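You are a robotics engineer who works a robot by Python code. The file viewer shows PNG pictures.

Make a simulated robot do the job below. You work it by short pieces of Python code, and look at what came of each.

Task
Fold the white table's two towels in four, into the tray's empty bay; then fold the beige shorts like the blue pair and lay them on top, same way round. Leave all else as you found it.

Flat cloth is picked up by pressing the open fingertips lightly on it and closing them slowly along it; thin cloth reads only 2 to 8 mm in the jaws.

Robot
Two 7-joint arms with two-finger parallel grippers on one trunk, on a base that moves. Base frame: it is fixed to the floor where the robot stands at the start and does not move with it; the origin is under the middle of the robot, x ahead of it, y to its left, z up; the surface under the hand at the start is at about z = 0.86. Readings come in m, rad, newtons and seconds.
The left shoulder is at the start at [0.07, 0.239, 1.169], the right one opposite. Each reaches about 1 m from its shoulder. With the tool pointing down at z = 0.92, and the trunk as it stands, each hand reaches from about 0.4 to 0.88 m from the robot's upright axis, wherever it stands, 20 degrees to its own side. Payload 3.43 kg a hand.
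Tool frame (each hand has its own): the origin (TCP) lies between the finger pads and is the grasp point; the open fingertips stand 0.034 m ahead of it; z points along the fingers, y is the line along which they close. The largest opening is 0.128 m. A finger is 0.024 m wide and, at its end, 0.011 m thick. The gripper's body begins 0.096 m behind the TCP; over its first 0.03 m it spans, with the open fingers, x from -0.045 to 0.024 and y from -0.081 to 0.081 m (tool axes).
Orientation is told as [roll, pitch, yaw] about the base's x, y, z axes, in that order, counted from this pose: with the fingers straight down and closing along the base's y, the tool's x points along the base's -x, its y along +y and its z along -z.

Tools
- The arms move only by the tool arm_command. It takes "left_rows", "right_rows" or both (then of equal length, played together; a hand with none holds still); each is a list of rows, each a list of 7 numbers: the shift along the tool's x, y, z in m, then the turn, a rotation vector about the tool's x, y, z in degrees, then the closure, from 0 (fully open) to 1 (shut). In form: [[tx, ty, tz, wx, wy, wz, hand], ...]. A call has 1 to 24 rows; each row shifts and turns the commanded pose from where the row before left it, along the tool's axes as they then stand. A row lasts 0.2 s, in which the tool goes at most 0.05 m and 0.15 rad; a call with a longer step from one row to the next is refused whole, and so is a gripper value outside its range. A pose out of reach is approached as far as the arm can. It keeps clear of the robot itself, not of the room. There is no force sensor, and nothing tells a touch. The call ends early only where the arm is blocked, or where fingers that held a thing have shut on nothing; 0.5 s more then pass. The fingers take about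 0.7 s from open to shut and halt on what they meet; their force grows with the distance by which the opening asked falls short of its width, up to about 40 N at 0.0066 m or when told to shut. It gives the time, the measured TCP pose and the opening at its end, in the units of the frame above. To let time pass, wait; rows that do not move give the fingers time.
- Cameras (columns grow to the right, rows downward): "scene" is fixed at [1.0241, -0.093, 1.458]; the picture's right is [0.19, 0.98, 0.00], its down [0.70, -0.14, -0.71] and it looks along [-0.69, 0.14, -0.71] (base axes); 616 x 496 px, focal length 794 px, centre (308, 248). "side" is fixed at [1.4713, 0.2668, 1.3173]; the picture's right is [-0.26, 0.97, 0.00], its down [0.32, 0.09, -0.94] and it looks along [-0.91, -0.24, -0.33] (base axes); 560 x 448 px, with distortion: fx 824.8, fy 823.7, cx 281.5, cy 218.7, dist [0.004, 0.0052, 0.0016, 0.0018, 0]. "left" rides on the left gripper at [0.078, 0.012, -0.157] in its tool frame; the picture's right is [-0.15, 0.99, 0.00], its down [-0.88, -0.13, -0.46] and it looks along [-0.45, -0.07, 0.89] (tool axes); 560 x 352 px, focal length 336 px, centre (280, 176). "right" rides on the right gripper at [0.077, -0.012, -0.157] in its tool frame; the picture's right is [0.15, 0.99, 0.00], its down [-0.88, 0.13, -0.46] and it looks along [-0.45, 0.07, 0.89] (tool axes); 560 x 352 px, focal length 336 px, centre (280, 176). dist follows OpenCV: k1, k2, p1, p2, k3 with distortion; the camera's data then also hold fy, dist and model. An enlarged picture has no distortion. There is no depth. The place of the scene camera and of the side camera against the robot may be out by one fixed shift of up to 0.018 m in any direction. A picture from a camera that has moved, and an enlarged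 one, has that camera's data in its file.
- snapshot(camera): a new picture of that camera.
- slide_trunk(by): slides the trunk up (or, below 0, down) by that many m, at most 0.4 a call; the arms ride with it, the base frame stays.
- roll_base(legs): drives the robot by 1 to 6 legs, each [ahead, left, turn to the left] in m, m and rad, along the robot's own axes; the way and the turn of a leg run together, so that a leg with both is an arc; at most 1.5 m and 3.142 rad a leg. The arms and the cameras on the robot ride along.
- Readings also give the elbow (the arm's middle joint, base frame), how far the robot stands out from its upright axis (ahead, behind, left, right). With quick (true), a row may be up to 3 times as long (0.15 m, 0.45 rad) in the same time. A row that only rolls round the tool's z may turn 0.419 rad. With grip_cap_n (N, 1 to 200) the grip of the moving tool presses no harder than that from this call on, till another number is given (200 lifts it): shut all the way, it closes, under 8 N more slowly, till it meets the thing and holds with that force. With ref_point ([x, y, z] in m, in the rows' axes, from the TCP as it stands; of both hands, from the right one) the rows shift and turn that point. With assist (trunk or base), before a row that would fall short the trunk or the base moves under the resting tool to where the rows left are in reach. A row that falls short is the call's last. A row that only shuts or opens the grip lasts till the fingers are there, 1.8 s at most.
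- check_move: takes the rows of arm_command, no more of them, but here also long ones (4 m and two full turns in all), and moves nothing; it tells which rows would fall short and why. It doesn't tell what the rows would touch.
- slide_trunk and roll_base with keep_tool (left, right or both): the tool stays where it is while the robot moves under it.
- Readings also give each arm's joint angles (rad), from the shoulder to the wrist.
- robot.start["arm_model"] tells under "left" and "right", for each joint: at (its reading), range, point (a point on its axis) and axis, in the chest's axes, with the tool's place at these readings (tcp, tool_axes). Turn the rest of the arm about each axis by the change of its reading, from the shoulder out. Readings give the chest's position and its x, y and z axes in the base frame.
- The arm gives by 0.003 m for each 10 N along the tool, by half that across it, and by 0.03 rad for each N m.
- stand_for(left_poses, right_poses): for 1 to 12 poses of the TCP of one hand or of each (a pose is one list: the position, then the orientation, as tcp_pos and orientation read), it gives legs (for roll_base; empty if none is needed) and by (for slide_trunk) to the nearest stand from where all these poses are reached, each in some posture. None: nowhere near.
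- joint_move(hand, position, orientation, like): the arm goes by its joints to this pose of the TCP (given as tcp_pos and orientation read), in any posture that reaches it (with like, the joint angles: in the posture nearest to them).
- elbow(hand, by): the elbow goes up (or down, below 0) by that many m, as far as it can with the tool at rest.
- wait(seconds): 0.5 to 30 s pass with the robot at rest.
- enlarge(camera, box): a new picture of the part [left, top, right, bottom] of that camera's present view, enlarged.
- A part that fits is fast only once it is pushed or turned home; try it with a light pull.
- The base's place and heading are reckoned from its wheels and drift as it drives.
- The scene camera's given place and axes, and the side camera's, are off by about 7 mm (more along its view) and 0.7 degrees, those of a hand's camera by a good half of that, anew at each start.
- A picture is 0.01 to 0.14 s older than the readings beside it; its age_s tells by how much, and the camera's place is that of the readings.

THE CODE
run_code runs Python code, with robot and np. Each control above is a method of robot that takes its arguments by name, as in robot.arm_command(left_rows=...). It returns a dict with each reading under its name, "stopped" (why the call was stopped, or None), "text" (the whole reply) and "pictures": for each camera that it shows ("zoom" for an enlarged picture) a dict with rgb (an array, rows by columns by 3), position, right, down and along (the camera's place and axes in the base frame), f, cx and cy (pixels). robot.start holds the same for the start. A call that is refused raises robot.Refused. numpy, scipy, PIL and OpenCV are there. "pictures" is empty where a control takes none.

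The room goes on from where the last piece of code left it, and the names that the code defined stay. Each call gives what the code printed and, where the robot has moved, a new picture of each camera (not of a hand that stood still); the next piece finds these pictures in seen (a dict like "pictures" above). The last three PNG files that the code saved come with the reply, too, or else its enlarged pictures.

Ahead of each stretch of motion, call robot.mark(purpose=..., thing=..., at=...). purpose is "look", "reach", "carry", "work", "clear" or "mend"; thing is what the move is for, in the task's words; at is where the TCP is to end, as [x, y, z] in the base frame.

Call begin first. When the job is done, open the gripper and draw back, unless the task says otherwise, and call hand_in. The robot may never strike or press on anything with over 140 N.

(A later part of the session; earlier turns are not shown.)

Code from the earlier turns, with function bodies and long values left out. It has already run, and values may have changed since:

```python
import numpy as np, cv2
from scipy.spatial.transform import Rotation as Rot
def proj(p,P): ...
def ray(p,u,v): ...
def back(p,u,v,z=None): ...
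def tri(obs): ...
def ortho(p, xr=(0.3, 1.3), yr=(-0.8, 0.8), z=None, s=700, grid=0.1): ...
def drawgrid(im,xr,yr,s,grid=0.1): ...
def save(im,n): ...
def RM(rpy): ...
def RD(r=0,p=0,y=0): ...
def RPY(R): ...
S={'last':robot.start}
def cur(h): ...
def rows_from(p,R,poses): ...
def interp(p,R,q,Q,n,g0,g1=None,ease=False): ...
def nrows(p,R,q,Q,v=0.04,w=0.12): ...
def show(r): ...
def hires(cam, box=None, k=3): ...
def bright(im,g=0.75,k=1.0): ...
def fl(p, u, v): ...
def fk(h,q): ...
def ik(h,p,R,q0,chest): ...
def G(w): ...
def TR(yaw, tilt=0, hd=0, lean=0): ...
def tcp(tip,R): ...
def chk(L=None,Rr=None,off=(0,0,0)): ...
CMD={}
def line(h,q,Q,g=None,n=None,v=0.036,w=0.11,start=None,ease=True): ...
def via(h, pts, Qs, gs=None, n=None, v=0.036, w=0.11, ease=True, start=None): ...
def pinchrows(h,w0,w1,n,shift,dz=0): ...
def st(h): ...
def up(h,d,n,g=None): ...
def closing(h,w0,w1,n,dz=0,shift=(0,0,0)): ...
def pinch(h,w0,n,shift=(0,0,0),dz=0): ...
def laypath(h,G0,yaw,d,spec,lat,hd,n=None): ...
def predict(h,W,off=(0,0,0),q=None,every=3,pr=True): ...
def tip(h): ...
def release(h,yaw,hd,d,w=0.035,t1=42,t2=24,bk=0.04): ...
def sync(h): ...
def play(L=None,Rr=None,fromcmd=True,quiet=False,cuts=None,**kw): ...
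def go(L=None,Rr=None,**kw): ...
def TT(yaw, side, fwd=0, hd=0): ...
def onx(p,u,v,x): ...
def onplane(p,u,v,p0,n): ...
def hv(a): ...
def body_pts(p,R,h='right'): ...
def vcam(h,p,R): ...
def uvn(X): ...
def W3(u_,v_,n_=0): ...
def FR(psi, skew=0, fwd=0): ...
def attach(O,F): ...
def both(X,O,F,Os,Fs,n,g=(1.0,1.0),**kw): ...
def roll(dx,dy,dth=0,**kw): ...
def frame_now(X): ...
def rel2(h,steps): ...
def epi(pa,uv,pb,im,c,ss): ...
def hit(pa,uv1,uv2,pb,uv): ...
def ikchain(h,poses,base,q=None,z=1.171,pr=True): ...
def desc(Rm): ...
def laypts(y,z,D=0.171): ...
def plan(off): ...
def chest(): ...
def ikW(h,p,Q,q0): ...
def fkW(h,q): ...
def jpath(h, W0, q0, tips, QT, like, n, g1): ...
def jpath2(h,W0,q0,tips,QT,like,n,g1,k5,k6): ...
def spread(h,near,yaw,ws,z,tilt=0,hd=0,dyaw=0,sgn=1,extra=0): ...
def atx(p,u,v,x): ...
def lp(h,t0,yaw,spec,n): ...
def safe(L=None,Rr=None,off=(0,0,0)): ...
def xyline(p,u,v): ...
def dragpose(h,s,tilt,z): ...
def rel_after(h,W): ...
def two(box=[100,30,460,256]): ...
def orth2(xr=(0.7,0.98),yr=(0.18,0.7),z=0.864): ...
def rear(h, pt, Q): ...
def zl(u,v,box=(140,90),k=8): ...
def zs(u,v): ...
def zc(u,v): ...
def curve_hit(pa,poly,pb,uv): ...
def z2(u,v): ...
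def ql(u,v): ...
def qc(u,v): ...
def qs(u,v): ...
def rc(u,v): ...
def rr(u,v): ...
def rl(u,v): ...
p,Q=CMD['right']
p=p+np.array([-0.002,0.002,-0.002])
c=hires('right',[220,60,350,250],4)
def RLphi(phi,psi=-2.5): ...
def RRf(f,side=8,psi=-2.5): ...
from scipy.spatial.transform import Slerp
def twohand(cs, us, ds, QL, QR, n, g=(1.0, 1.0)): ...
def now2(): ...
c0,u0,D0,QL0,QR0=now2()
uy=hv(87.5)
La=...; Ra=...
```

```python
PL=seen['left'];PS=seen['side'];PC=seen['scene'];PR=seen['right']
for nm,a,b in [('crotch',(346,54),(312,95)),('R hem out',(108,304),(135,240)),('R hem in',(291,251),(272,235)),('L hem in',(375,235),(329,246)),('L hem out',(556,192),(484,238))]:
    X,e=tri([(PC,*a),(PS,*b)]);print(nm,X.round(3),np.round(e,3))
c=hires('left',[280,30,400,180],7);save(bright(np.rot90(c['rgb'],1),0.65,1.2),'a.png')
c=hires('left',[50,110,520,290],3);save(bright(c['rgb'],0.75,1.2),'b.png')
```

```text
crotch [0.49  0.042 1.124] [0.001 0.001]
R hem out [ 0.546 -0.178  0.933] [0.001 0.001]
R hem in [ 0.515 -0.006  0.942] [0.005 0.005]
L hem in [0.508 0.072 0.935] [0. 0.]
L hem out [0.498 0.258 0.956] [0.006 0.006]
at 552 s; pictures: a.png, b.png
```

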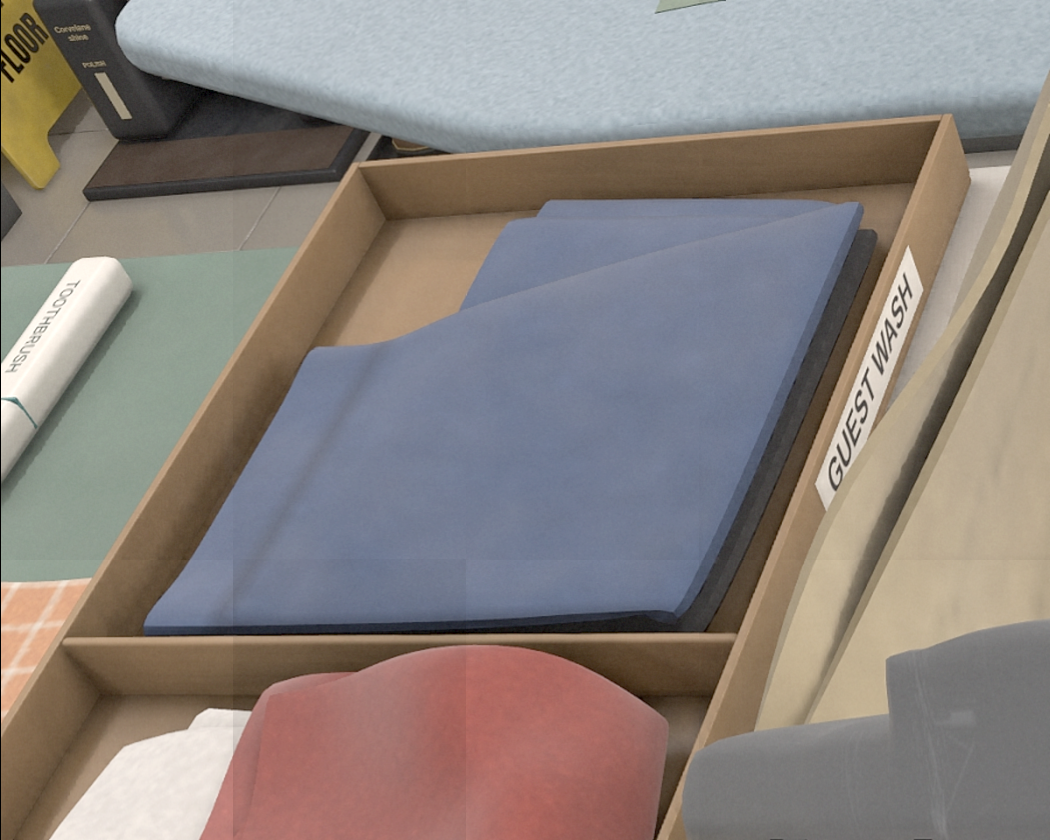

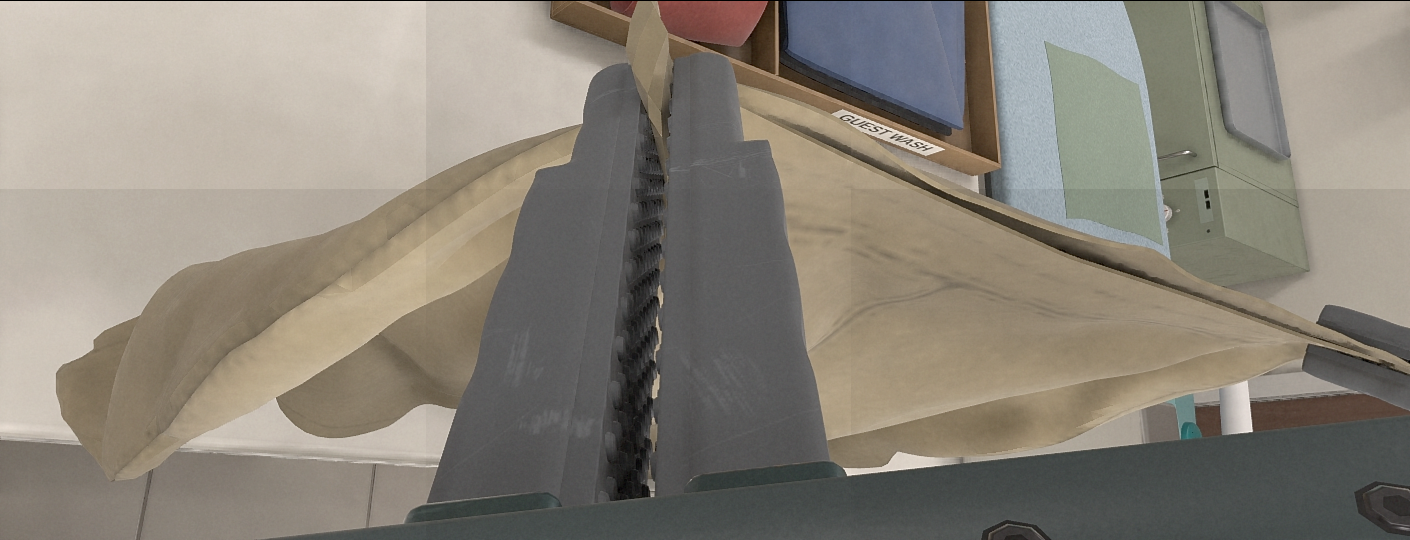

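```python
off=np.array([0.137,0.212,0])
c0,u0,D0,QL0,QR0=now2()
ux=hv(-2.5)
def xc(y): return 0.692+(y-0.03)*np.tan(np.radians(2.5))
def RRy(t,f=0,psi=-2.5): return Rot.from_euler('z',psi,degrees=True).as_matrix()@Rot.from_euler('y',-f,degrees=True).as_matrix()@TR(0,t,90)
QLs=TR(140,48,-35)
L1,R1=twohand([c0+off,(0.67,0.43,1.37),(xc(0.60),0.60,1.345)],[u0,hv(42),ux],[D0,D0,D0],[QL0,TR(180,50,-30),QLs],[QR0,TR(45,30,50),RRy(30,8)],16)
cs=[(xc(.6),.6,1.345),(xc(.5),.5,1.255),(xc(.36),.36,1.135),(xc(.2),.2,1.0),(xc(.09),.09,0.915),(xc(.03),.03,0.882)]
L2,R2=twohand(cs,[ux]*5+[ux+[0,0,-0.04]],[D0]*6,[QLs,TR(138,45,-38),TR(136,38,-42),TR(135,28,-45),TR(133,22,-47),TR(133,20,-47)],[RRy(30,8),RRy(32,6),RRy(36,4),RRy(42,2),RRy(45),RRy(45)],22)
# simulate from the present pose by taking the roll as an offset
safe(L1+L2,R1+R2,off)
chk(L1,R1,off)
qs=np.array(S['last']['left_joint angles'])
for h,W in(('left',L1+L2),('right',R1+R2)):
    q=np.array(S['last'][h+'_joint angles'])
    for i,(p,Q,g) in enumerate(W):
        q,e=ikW(h,p-off,Q,q)
        if i%4==3 or i==len(W)-1: print(h,i,q.round(2),(fkW(h,q)[2][3]+off).round(2),(fkW(h,q)[2][5]+off).round(2),round(e,3))
```

```text
left lowest elbow [0.67 0.41 1.13] end [0.67 0.41 1.13] maxerr 0.0 
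  qmin [ 1.46 -0.15 -1.53  1.18 -1.86  1.28 -0.04] 
  qmax [ 2.15  0.98 -1.01  2.19 -1.38  1.55  1.82]
right lowest elbow [ 0.32 -0.4   1.17] end [ 0.32 -0.4   1.17] maxerr 0.28 
  qmin [ 2.09 -0.21 -2.49  1.24  1.86 -1.68 -0.14] 
  qmax [ 2.7   1.5  -1.5   2.5   2.63 -0.12  1.56]
every row is in reach
left 3 [ 2.08  0.98 -1.03  2.04 -1.4   1.5   1.45] [0.47 0.84 1.31] [0.53 0.59 1.53] 0.0
left 7 [ 2.02  0.97 -1.06  1.8  -1.43  1.55  0.96] [0.48 0.84 1.3 ] [0.61 0.64 1.54] 0.0
left 11 [ 1.96  0.95 -1.06  1.59 -1.43  1.53  0.36] [0.5  0.84 1.29] [0.67 0.69 1.54] 0.0
left 15 [ 1.91  0.92 -1.06  1.47 -1.43  1.53 -0.04] [0.51 0.83 1.28] [0.71 0.71 1.53] 0.0
left 19 [ 1.81  0.89 -1.1   1.69 -1.48  1.42  0.14] [0.53 0.82 1.25] [0.72 0.63 1.46] 0.0
left 23 [ 1.72  0.76 -1.19  1.83 -1.6   1.36  0.35] [0.58 0.78 1.23] [0.73 0.52 1.38] 0.0
left 27 [ 1.64  0.52 -1.31  1.82 -1.74  1.34  0.53] [0.64 0.69 1.21] [0.75 0.39 1.3 ] 0.0
left 31 [ 1.56  0.24 -1.43  1.63 -1.83  1.33  0.61] [0.68 0.57 1.17] [0.77 0.25 1.22] 0.0
left 35 [ 1.49 -0.03 -1.5   1.34 -1.85  1.3   0.56] [0.68 0.46 1.14] [0.78 0.14 1.15] 0.0
left 37 [ 1.46 -0.15 -1.53  1.18 -1.86  1.28  0.52] [0.67 0.41 1.13] [0.79 0.09 1.13] 0.0
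right 3 [ 2.63  0.58 -1.52  1.89  2.27 -1.55  0.22] [ 0.44 -0.18  1.5 ] [0.48 0.13 1.61] 0.0
right 7 [ 2.69  0.39 -1.58  1.84  2.37 -1.27  0.77] [ 0.44 -0.11  1.54] [0.47 0.22 1.6 ] 0.0
right 11 [ 2.7   0.08 -1.65  1.57  2.51 -1.13  1.17] [0.44 0.02 1.56] [0.49 0.36 1.6 ] 0.0
right 15 [ 2.66 -0.21 -1.71  1.24  2.63 -1.08  1.43] [0.45 0.15 1.53] [0.52 0.47 1.58] 0.0
right 19 [ 2.64  0.01 -1.78  1.71  2.56 -0.8   1.5 ] [0.47 0.05 1.54] [0.52 0.38 1.5 ] 0.0
right 23 [ 2.63  0.23 -1.96  2.16  2.43 -0.47  1.54] [ 0.48 -0.04  1.53] [0.53 0.26 1.4 ] 0.0
right 27 [ 2.63  0.39 -2.34  2.5   2.16 -0.12  1.51] [ 0.48 -0.12  1.51] [0.53 0.13 1.29] 0.014
right 31 [ 2.14  0.96 -2.26  2.5   1.94 -0.48  1.19] [ 0.49 -0.31  1.3 ] [ 0.57 -0.    1.18] 0.28
right 35 [ 2.11  1.35 -2.48  2.5   1.86 -0.57  0.84] [ 0.37 -0.39  1.21] [ 0.53 -0.11  1.09] 0.021
right 37 [ 2.12  1.5  -2.49  2.44  1.93 -0.71  0.66] [ 0.32 -0.4   1.17] [ 0.53 -0.15  1.08] 0.0
at 552 s; pictures: scene, side
```

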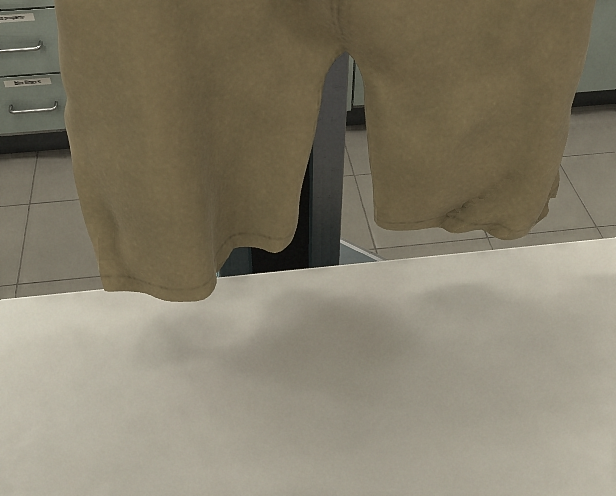

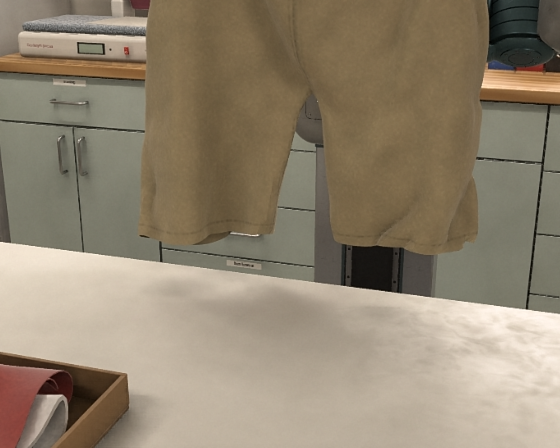

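```python
def sim(L,Rr,off,step=4):
    for h,W in(('left',L),('right',Rr)):
        if not W: continue
        q=np.array(S['last'][h+'_joint angles'])
        for i,(p,Q,g) in enumerate(W):
            q,e=ikW(h,p-np.array(off),Q,q)
            if i%step==step-1 or i==len(W)-1: print(h,i,q.round(2),(fkW(h,q)[2][3]+off).round(2),(fkW(h,q)[2][5]+off).round(2),round(e,3))
def plan_lay(off):
    c0,u0,D0,QL0,QR0=now2()
    QLs=TR(140,50,-28)
    L1,R1=twohand([c0+off,(0.66,0.41,1.365),(xc(0.58),0.58,1.335)],[u0,hv(42),ux],[D0,D0,D0],[QL0,TR(180,50,-30),QLs],[QR0,TR(45,28,55),RRy(26,6)],15)
    cs=[(xc(.58),.58,1.335),(xc(.48),.48,1.245),(xc(.35),.35,1.13),(xc(.2),.2,1.003),(xc(.09),.09,0.917),(xc(.03),.03,0.882)]
    L2,R2=twohand(cs,[ux]*5+[ux+[0,0,-0.04]],[D0]*6,[QLs,TR(138,46,-32),TR(136,40,-38),TR(135,32,-42),TR(133,28,-45),TR(133,27,-45)],[RRy(26,6),RRy(24,4),RRy(22,2),RRy(26,0),RRy(36),RRy(44)],22)
    return L1,R1,L2,R2
off=np.array([0.08,0.202,0])
L1,R1,L2,R2=plan_lay(off)
sim(L1+L2,R1+R2,off)
```

```text
left 3 [ 2.05  0.95 -1.05  1.97 -1.44  1.48  1.39] [0.43 0.83 1.31] [0.51 0.58 1.53] 0.0
left 7 [ 1.99  0.9  -1.1   1.66 -1.49  1.5   0.82] [0.45 0.81 1.3 ] [0.61 0.63 1.54] 0.0
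left 11 [ 1.93  0.86 -1.12  1.47 -1.53  1.46  0.22] [0.47 0.8  1.29] [0.67 0.66 1.52] 0.0
left 15 [ 1.88  0.86 -1.13  1.47 -1.55  1.41 -0.03] [0.48 0.8  1.28] [0.69 0.65 1.49] 0.0
left 19 [ 1.79  0.8  -1.18  1.63 -1.61  1.34  0.14] [0.51 0.78 1.25] [0.71 0.57 1.43] 0.0
left 23 [ 1.7   0.65 -1.26  1.71 -1.71  1.29  0.32] [0.55 0.73 1.22] [0.72 0.47 1.35] 0.0
left 27 [ 1.61  0.43 -1.36  1.64 -1.81  1.26  0.46] [0.6  0.64 1.19] [0.74 0.35 1.27] 0.0
left 31 [ 1.52  0.17 -1.45  1.45 -1.89  1.22  0.49] [0.62 0.54 1.15] [0.76 0.23 1.19] 0.0
left 35 [ 1.45 -0.06 -1.5   1.19 -1.92  1.17  0.46] [0.62 0.44 1.12] [0.76 0.13 1.13] 0.0
left 36 [ 1.44 -0.11 -1.51  1.12 -1.93  1.16  0.44] [0.62 0.42 1.12] [0.76 0.11 1.12] 0.0
right 3 [ 2.59  0.57 -1.54  1.83  2.26 -1.56  0.2 ] [ 0.4  -0.19  1.49] [0.45 0.12 1.61] 0.0
right 7 [ 2.6   0.36 -1.61  1.72  2.37 -1.3   0.73] [ 0.41 -0.1   1.52] [0.47 0.22 1.6 ] 0.0
right 11 [ 2.6  -0.   -1.7   1.39  2.52 -1.21  1.14] [0.42 0.05 1.53] [0.5  0.37 1.59] 0.0
right 15 [ 2.55 -0.2  -1.75  1.18  2.6  -1.18  1.35] [0.43 0.13 1.51] [0.53 0.45 1.56] 0.0
right 19 [ 2.53  0.   -1.82  1.6   2.54 -0.98  1.42] [0.45 0.05 1.52] [0.53 0.37 1.49] 0.0
right 23 [ 2.5   0.2  -1.96  1.98  2.43 -0.78  1.45] [ 0.46 -0.04  1.5 ] [0.53 0.27 1.4 ] 0.0
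right 27 [ 2.45  0.42 -2.21  2.3   2.19 -0.54  1.44] [ 0.47 -0.13  1.47] [0.54 0.15 1.29] 0.0
right 31 [ 2.36  0.72 -2.53  2.45  1.87 -0.37  1.31] [ 0.46 -0.25  1.39] [0.53 0.01 1.19] 0.0
right 35 [ 2.15  1.21 -2.53  2.36  1.98 -0.54  0.74] [ 0.36 -0.38  1.24] [ 0.53 -0.12  1.1 ] 0.0
right 36 [ 2.12  1.3  -2.51  2.32  2.07 -0.59  0.58] [ 0.33 -0.39  1.22] [ 0.53 -0.15  1.08] 0.0
at 552 s; pictures: none, as the robot has not moved
```

```python
robot.mark(purpose='carry',thing='beige shorts',at=[float(x) for x in R1[-1][0]])
r=roll(0.08,0.202,-0.008)
L1,R1,L2,R2=plan_lay(np.zeros(3))
safe(L1,R1);chk(L1,R1)
if not r['stopped']:
    r=go(L1,R1)
    safe(L2,R2);chk(L2,R2)
```

```text
t 554.4 stopped None
left [0.5616, 0.4217, 1.3896] [  51.6   27.2 -142.5] w 0.0039 q [2.182, 0.93, -1.005, 2.232, -1.372, 1.487, 1.932] el [0.409, 0.817, 1.347]
right [0.5549, 0.0882, 1.4006] [-27.9  -7.2  91. ] w 0.0036 q [2.571, 0.703, -1.494, 1.901, 2.115, -1.7, -0.243] el [0.38, -0.241, 1.467]
base [0.1239, 0.2531, 0.005] chest [0.1258, 0.2501, 1.1725]
left lowest elbow [0.47 0.8  1.28] end [0.47 0.8  1.28] maxerr 0.0 
  qmin [ 1.91  0.86 -1.12  1.41 -1.55  1.43 -0.08] 
  qmax [ 2.15  0.96 -1.02  2.18 -1.39  1.5   1.81]
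right lowest elbow [ 0.38 -0.23  1.47] end [0.43 0.16 1.5 ] maxerr 0.0 
  qmin [ 2.55 -0.27 -1.74  1.04  2.15 -1.68 -0.15] 
  qmax [ 2.6   0.68 -1.5   1.88  2.6  -1.22  1.33]
every row is in reach
t 561.0 stopped None
left [0.8524, 0.5896, 1.3536] [-12.4  48.3 134.5] w 0.0039 q [1.897, 0.86, -1.108, 1.408, -1.545, 1.44, -0.087] el [0.472, 0.797, 1.283]
right [0.5584, 0.5756, 1.3638] [25.7 -5.7 -2.8] w 0.0036 q [2.456, -0.258, -1.574, 1.051, 2.398, -1.309, 1.429] el [0.45, 0.153, 1.487]
base [0.1239, 0.2531, 0.005] chest [0.1277, 0.2536, 1.1728]
left err mm [ 2.   4.2 -3.3] deg [-0.5  0.9 -0.4]
right err mm [ 3.6  3.5 -1.6] deg [-0.3  0.3 -0.3]
left lowest elbow [0.62 0.41 1.12] end [0.62 0.41 1.12] maxerr 0.0 
  qmin [ 1.43 -0.11 -1.5   1.12 -1.94  1.16 -0.03] 
  qmax [ 1.88  0.86 -1.12  1.71 -1.56  1.42  0.49]
right lowest elbow [ 0.32 -0.4   1.19] end [ 0.32 -0.4   1.19] maxerr 0.0 
  qmin [ 1.89 -0.19 -2.25  1.18  1.72 -1.26  0.65] 
  qmax [ 2.44  1.35 -1.58  2.44  2.39 -0.65  1.65]
every row is in reach
at 564 s; pictures: scene, right, left, side
```

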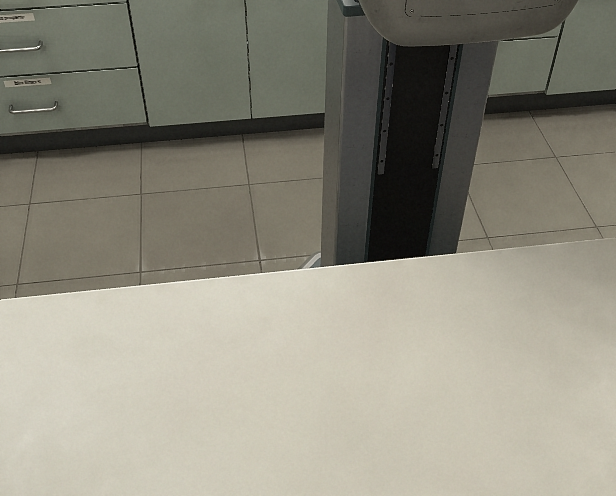

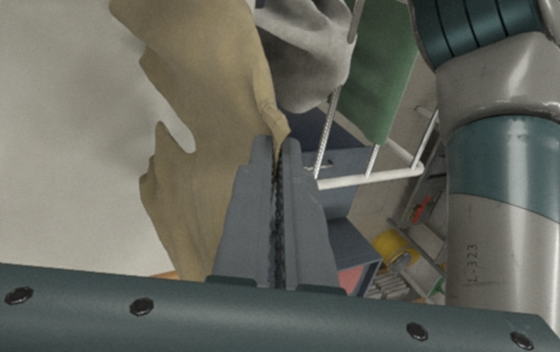

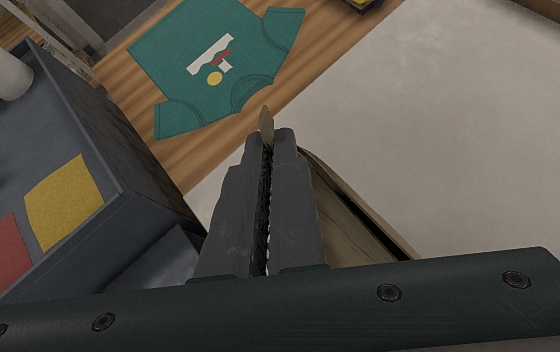

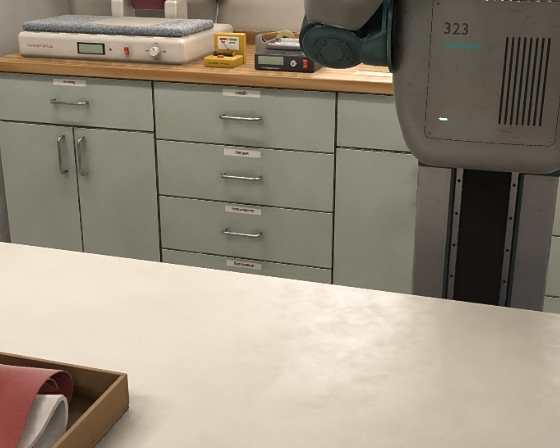

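```python
for h in('left','right'): CMD[h]=cur(h)
c0,u0,D0,QL0,QR0=now2();print(c0,u0,D0)
cs=[c0,(xc(.48),.48,1.245),(xc(.35),.35,1.13),(xc(.2),.2,1.003),(xc(.09),.09,0.919),(xc(.03),.03,0.885)]
L2,R2=twohand(cs,[u0]+[ux]*4+[ux+[0,0,-0.04]],[D0]*6,[QL0,TR(138,46,-32),TR(136,40,-38),TR(135,32,-42),TR(133,28,-45),TR(133,27,-45)],[QR0,RRy(24,4),RRy(22,2),RRy(26,0),RRy(36),RRy(44)],23)
chk(L2,R2)
robot.mark(purpose='work',thing='beige shorts',at=[float(x) for x in R2[-1][0]])
r=go(L2,R2)
```

```text
[0.71855897 0.58360174 1.33241395] [ 0.99909676 -0.04209716 -0.0057875 ] 0.31310745145792906
every row is in reach
t 573.8 stopped None
left [0.8441, 0.0332, 0.9073] [ -1.4  27.  132.8] w 0.0039 q [1.436, -0.11, -1.496, 1.1, -1.941, 1.161, 0.424] el [0.611, 0.412, 1.119]
right [0.5375, 0.0123, 0.9146] [44.4 -0.3 -2.5] w 0.0036 q [1.812, 1.34, -2.14, 2.306, 1.986, -0.684, 0.661] el [0.32, -0.4, 1.186]
base [0.1239, 0.2531, 0.005] chest [0.1271, 0.2482, 1.173]
left err mm [ 6.7 -0.9 -1.7] deg [ 0.2 -0.2  0.2]
right err mm [ 2.8 -0.9 -1.1] deg [ 0.4 -0.3 -0. ]
at 574 s; pictures: scene, right, left, side
```

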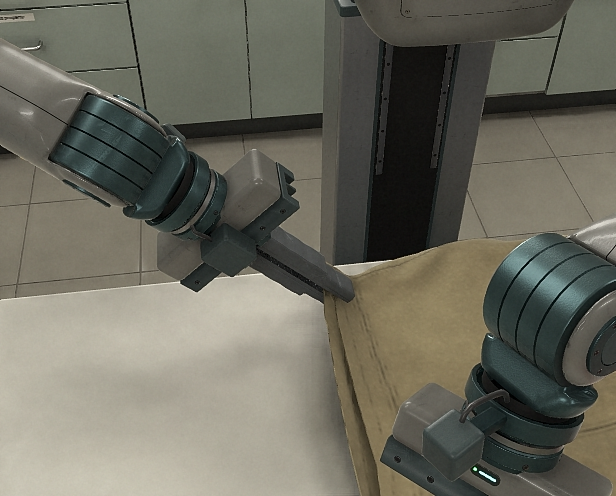

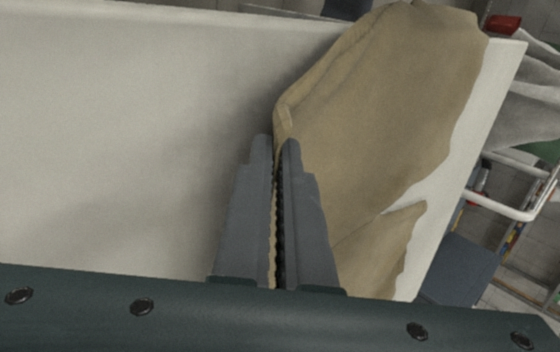

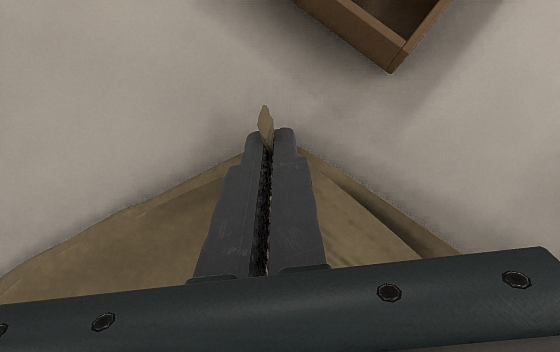

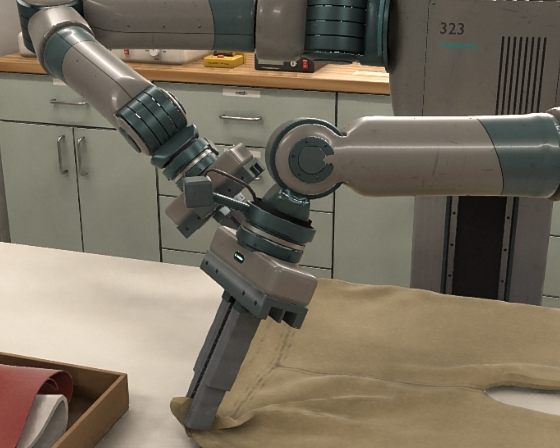

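```python
pl,Ql=CMD['left'];pr,Qr=CMD['right']
La=[(pl+[0,0,-0.005],Ql,1.0),(pl+[0,0,-0.008],Ql,G(0.025)),(pl+[0,0,-0.008],Ql,G(0.055)),(pl+[0,0,-0.006],Ql,G(0.06))]
Ra=[(pr+[0,0,-0.002],Qr,1.0),(pr+[0,0,-0.002],Qr,G(0.02)),(pr+[0,0,-0.001],Qr,G(0.04)),(pr-0.003*Qr[:,2],Qr,G(0.042))]
QLh=TR(88,14,0);QRh=TR(88,14,0)
Lb=via('left',[pl+[-0.004,0.008,0.05],tcp((0.83,0.40,1.06),QLh)],[Ql,QLh],gs=[G(0.06),G(0.06)],start=La[-1],n=16)
Rb=via('right',[pr-0.05*Qr[:,2]+[0,0,-0.008],tcp((0.60,-0.04,1.0),RRy(25)),tcp((0.78,0.05,1.06),QRh)],[Qr,TR(20,25,80),QRh],gs=[G(0.045),G(0.05),G(0.06)],start=Ra[-1],n=16)
sim(La+Lb,Ra+Rb,np.zeros(3));chk(La+Lb,Ra+Rb)
```

```text
left 3 [ 1.43 -0.1  -1.5   1.13 -1.94  1.16  0.44] [0.62 0.42 1.11] [0.76 0.11 1.11] 0.0
left 7 [ 1.54 -0.06 -1.45  1.19 -1.84  1.29  0.36] [0.62 0.43 1.16] [0.76 0.12 1.2 ] 0.0
left 11 [ 1.65  0.05 -1.43  1.27 -1.71  1.46  0.07] [0.62 0.48 1.21] [0.77 0.17 1.27] 0.0
left 15 [ 1.72  0.27 -1.43  1.43 -1.63  1.6  -0.25] [0.61 0.57 1.24] [0.77 0.28 1.31] 0.0
left 19 [ 1.75  0.51 -1.45  1.55 -1.62  1.66 -0.57] [0.58 0.67 1.24] [0.76 0.4  1.32] 0.0
right 3 [ 1.82  1.35 -2.14  2.32  1.99 -0.7   0.68] [ 0.32 -0.4   1.18] [ 0.53 -0.15  1.09] 0.0
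right 7 [ 2.03  1.37 -2.    2.23  2.04 -1.09  0.56] [ 0.31 -0.4   1.21] [ 0.55 -0.18  1.2 ] 0.0
right 11 [ 2.1   1.12 -1.93  2.05  1.97 -1.3   0.22] [ 0.39 -0.36  1.27] [ 0.63 -0.12  1.28] 0.0
right 15 [ 2.1   0.87 -1.9   1.88  1.87 -1.38 -0.18] [ 0.46 -0.3   1.31] [ 0.68 -0.04  1.32] 0.0
right 19 [ 2.07  0.65 -1.89  1.77  1.74 -1.38 -0.47] [ 0.52 -0.23  1.33] [0.71 0.05 1.32] 0.0
every row is in reach
at 574 s; pictures: scene, side
```

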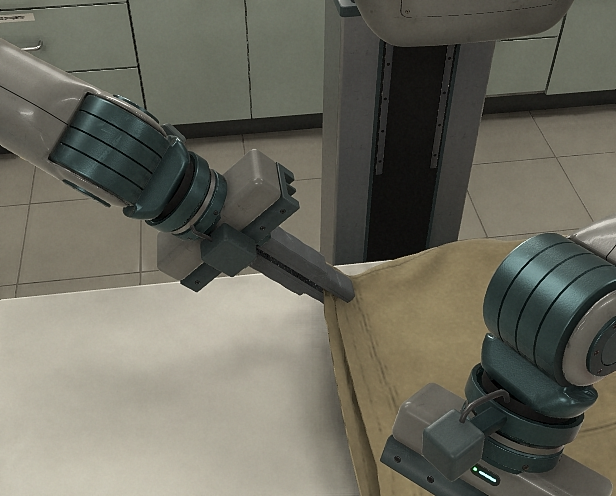

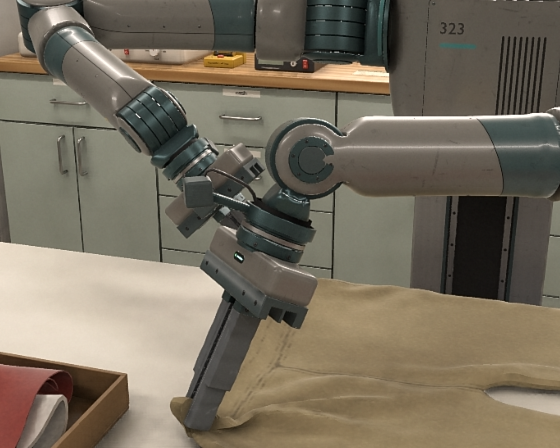

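```python
robot.mark(purpose='clear',thing='beige shorts',at=[float(x) for x in Rb[-1][0]])
r=go(La+Lb,Ra+Rb)
```

```text
t 579.6 stopped None
left [0.8264, 0.3978, 1.0922] [-14.6  -0.9  88.4] w 0.0597 q [1.759, 0.503, -1.457, 1.55, -1.639, 1.655, -0.564] el [0.575, 0.669, 1.25]
right [0.7737, 0.0503, 1.0926] [-13.8  -0.7  88.4] w 0.0588 q [2.084, 0.653, -1.908, 1.766, 1.751, -1.361, -0.48] el [0.512, -0.224, 1.34]
base [0.1239, 0.253, 0.005] chest [0.1282, 0.2498, 1.1725]
left err mm [ 4.6 -2.2 -0.8] deg [ 0.4 -0.6  0.3]
right err mm [ 1.9  0.3 -0.4] deg [0.2 0.2 0.3]
at 580 s; pictures: scene, right, left, side
```

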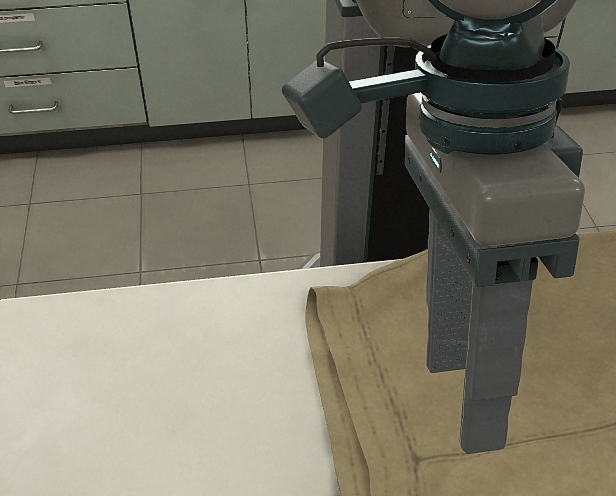

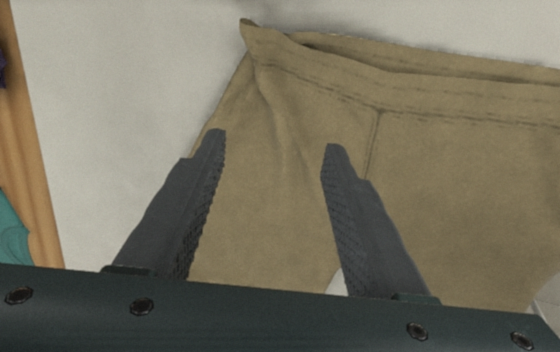

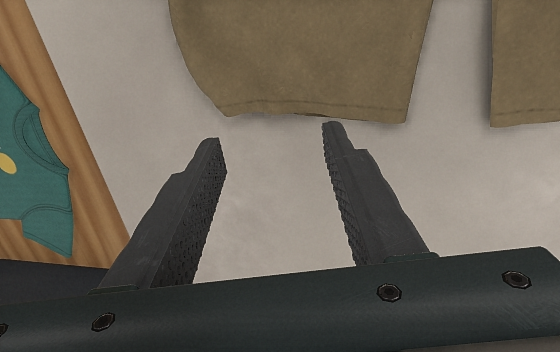

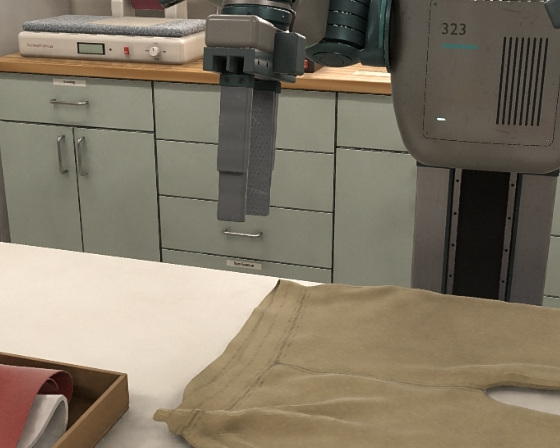

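```python
HL=hires('left',[0,0,560,290],2.5);HR=hires('right',[0,0,560,310],2.5);HS=hires('side',[120,250,560,448],3);HC=hires('scene',[280,200,616,496],2)
xr=(0.42,1.0);yr=(-0.06,0.54)
ims=[bright(ortho(p,xr,yr,z=0.865,s=1200,grid=0.05),0.8,1.15) for p in (HL,HR,HS,HC)]
save(np.hstack(ims[:2]),'a.png');save(np.hstack(ims[2:]),'b.png')
c=hires('right',[200,0,400,140],6);save(bright(c['rgb'],0.8,1.2),'c.png')
```

```text
at 580 s; pictures: a.png, b.png, c.png
```

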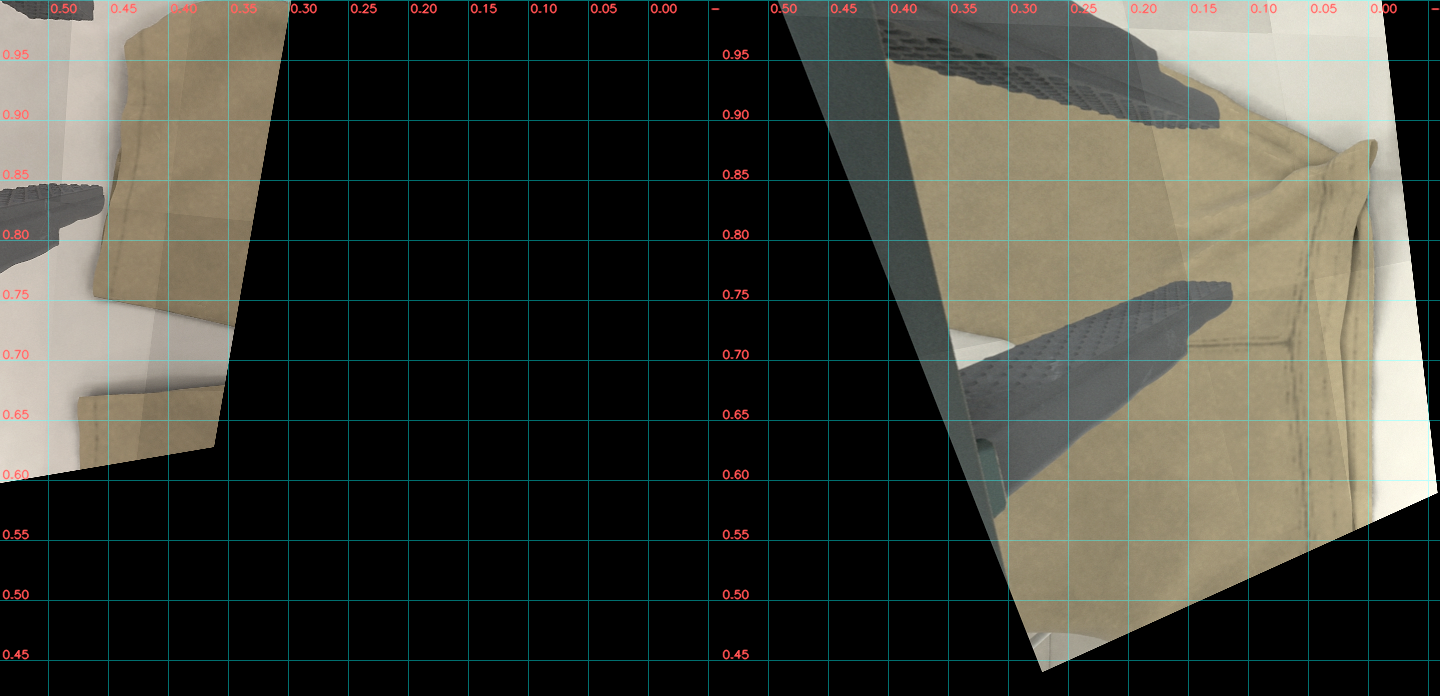

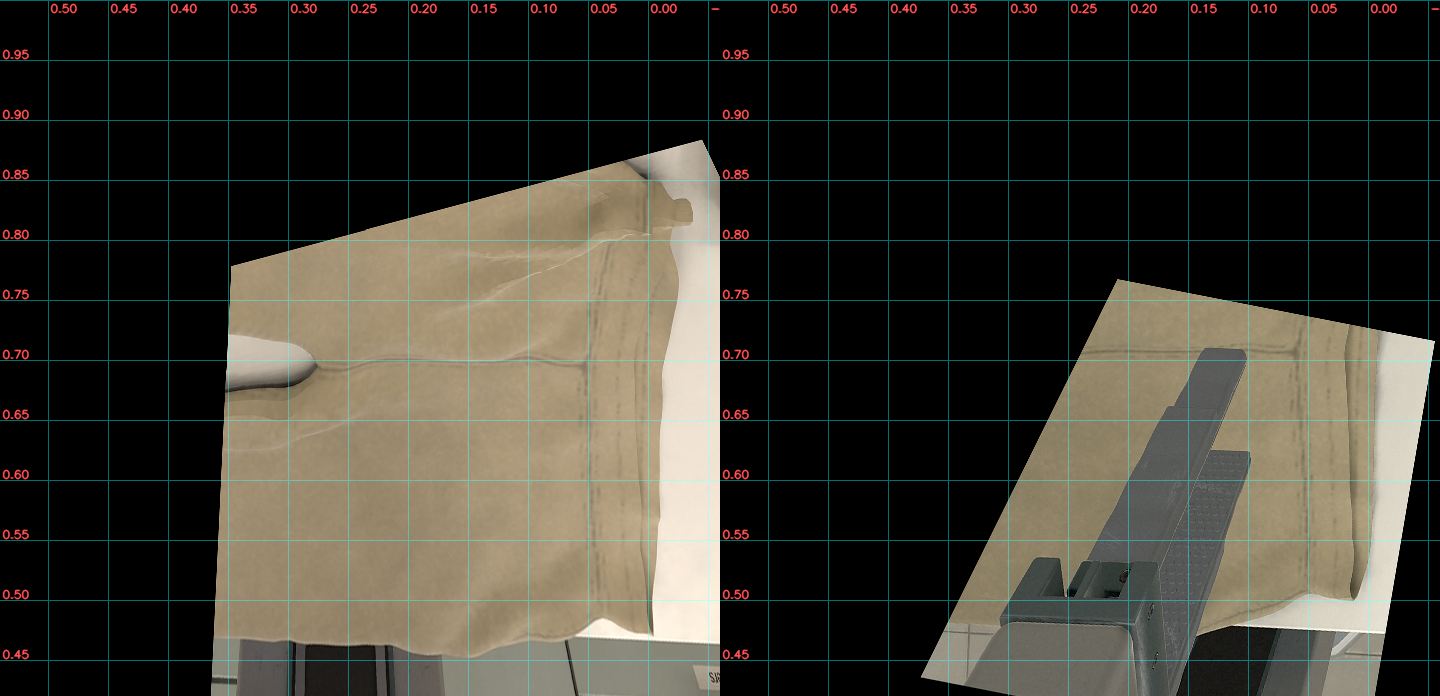

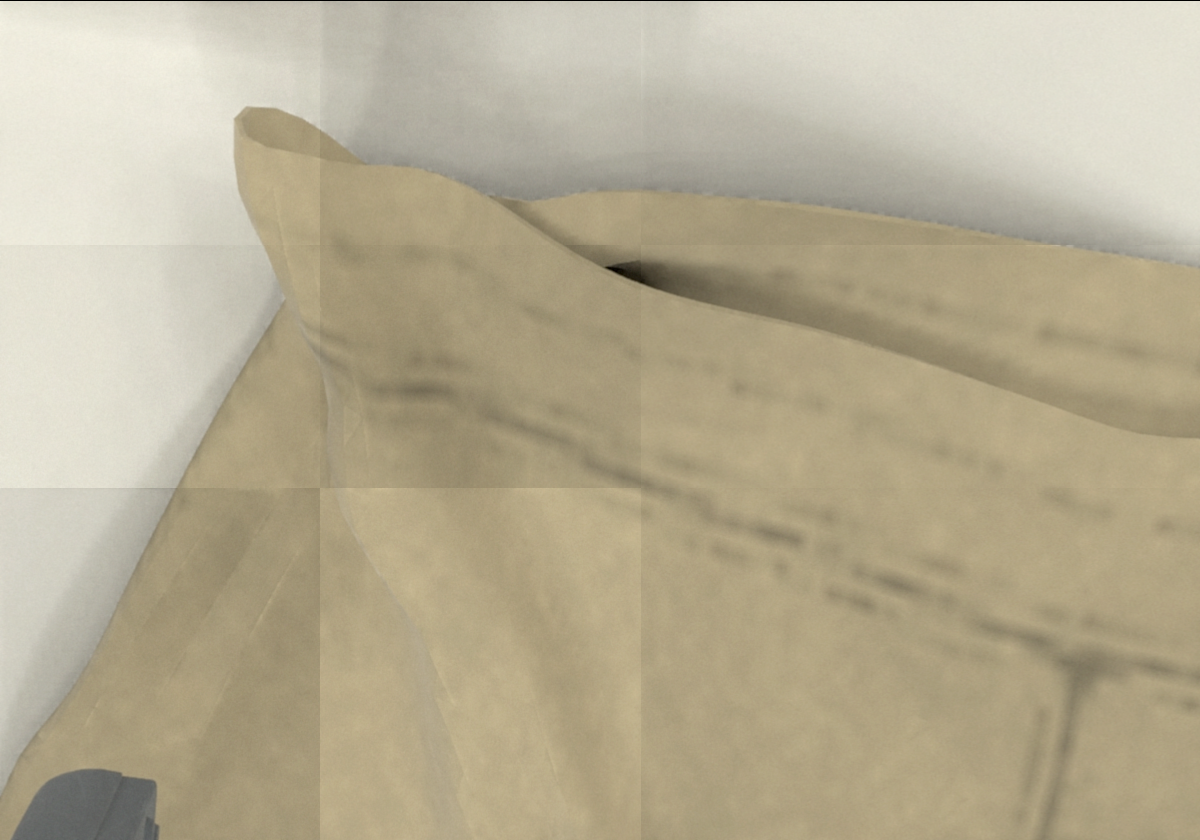

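```python
xr=(0.62,1.08);yr=(-0.06,0.54)
ims=[bright(ortho(p,xr,yr,z=0.865,s=1300,grid=0.05),0.8,1.15) for p in (HL,HR)]
save(np.hstack(ims),'a.png')
save(bright(HL['rgb'],0.8,1.15),'b.png');save(bright(HS['rgb'],0.8,1.1),'c.png')
```

```text
at 580 s; pictures: a.png, b.png, c.png
```

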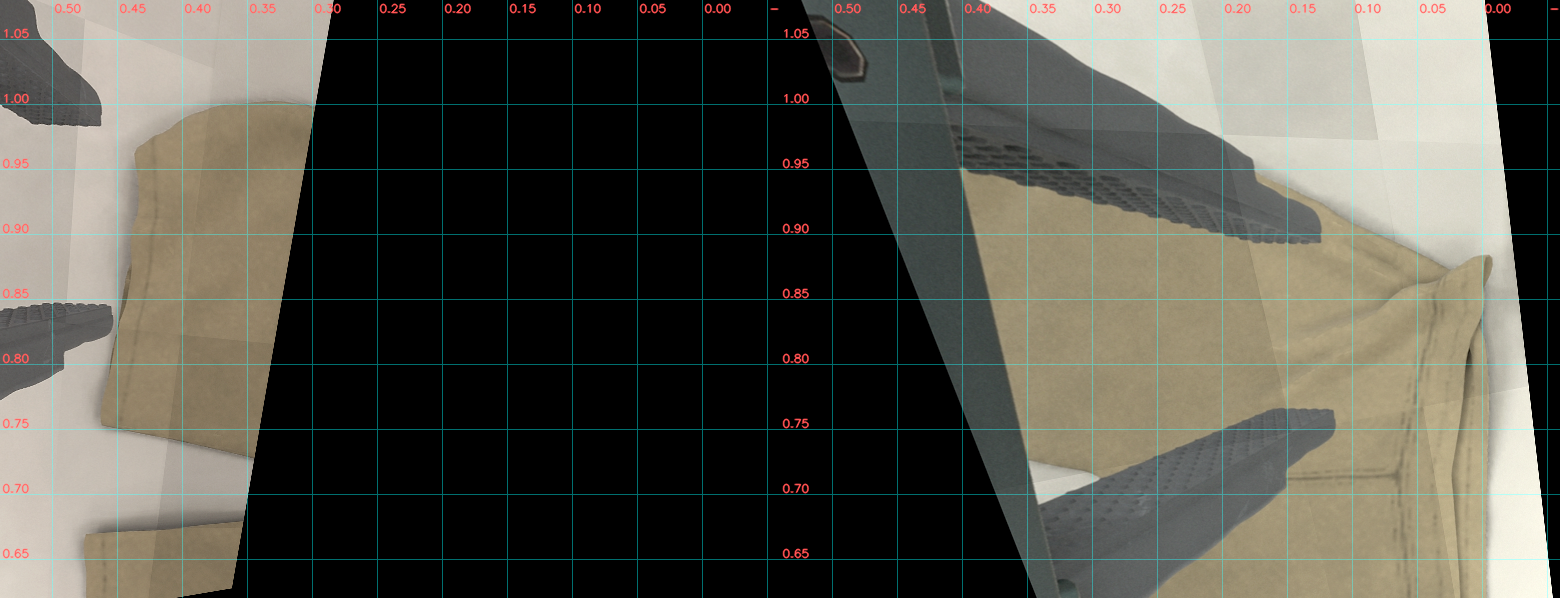

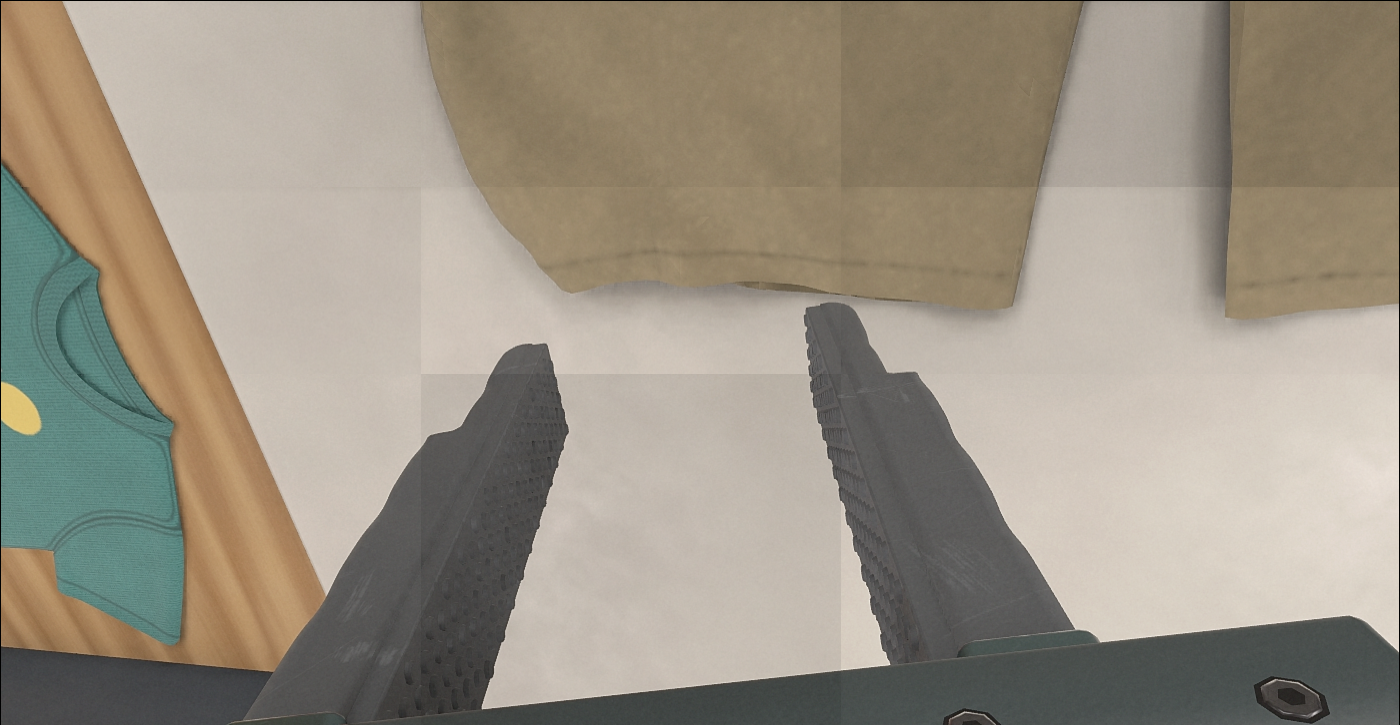

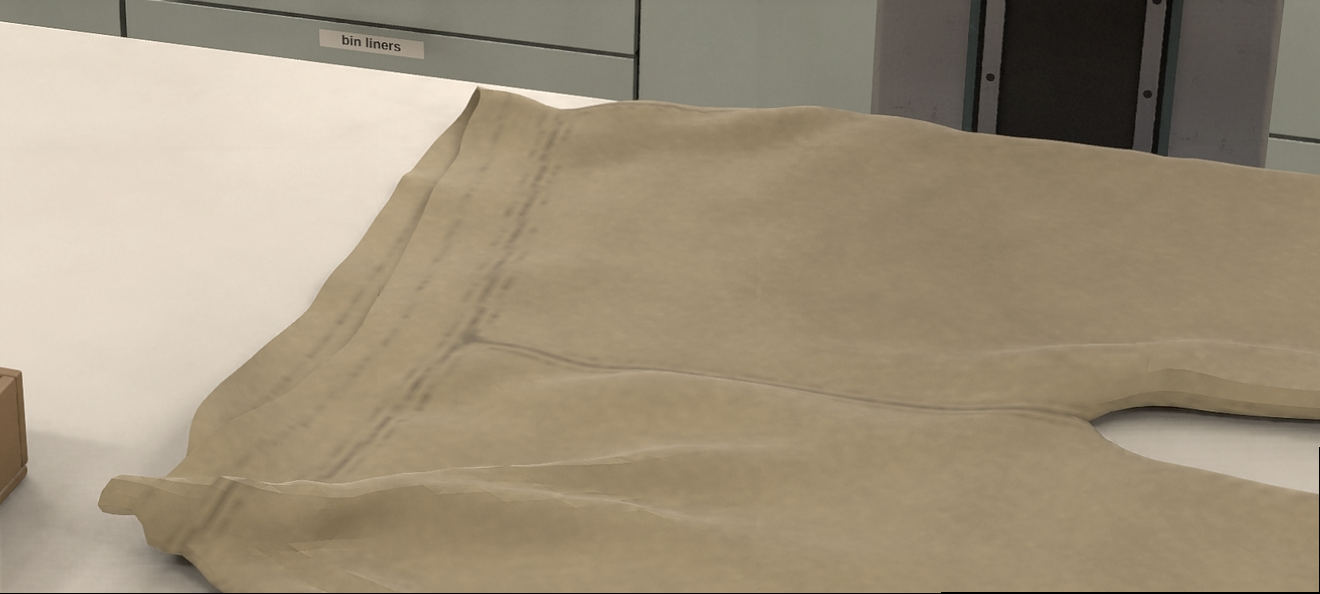

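```python
c=hires('left',[160,20,330,135],7);save(bright(c['rgb'],0.8,1.2),'a.png')
c=hires('side',[140,370,290,448],8);save(bright(c['rgb'],0.8,1.15),'b.png')
PR=HR
def r6(u,v): return (seen['right'],200+(u+.5)/6-.5,(v+.5)/6-.5)
def s3(u,v): return (seen['side'],120+(u+.5)/3-.5,250+(v+.5)/3-.5)
print('tip',tri([r6(240,115),s3(102,497)]))
print('band on ridge',tri([r6(330,365),s3(225,478)]))
save(bright(ortho(HR,(0.74,0.96),(-0.03,0.19),z=0.868,s=4000,grid=0.02),0.8,1.2),'c.png')
```

```text
tip (array([ 0.87256623, -0.01114891,  0.89806515]), [0.002950699621786326, 0.002950699621786328])
band on ridge (array([0.85391049, 0.02375814, 0.89961202]), [0.004938221972510353, 0.00493822197251029])
at 580 s; pictures: a.png, b.png, c.png
```

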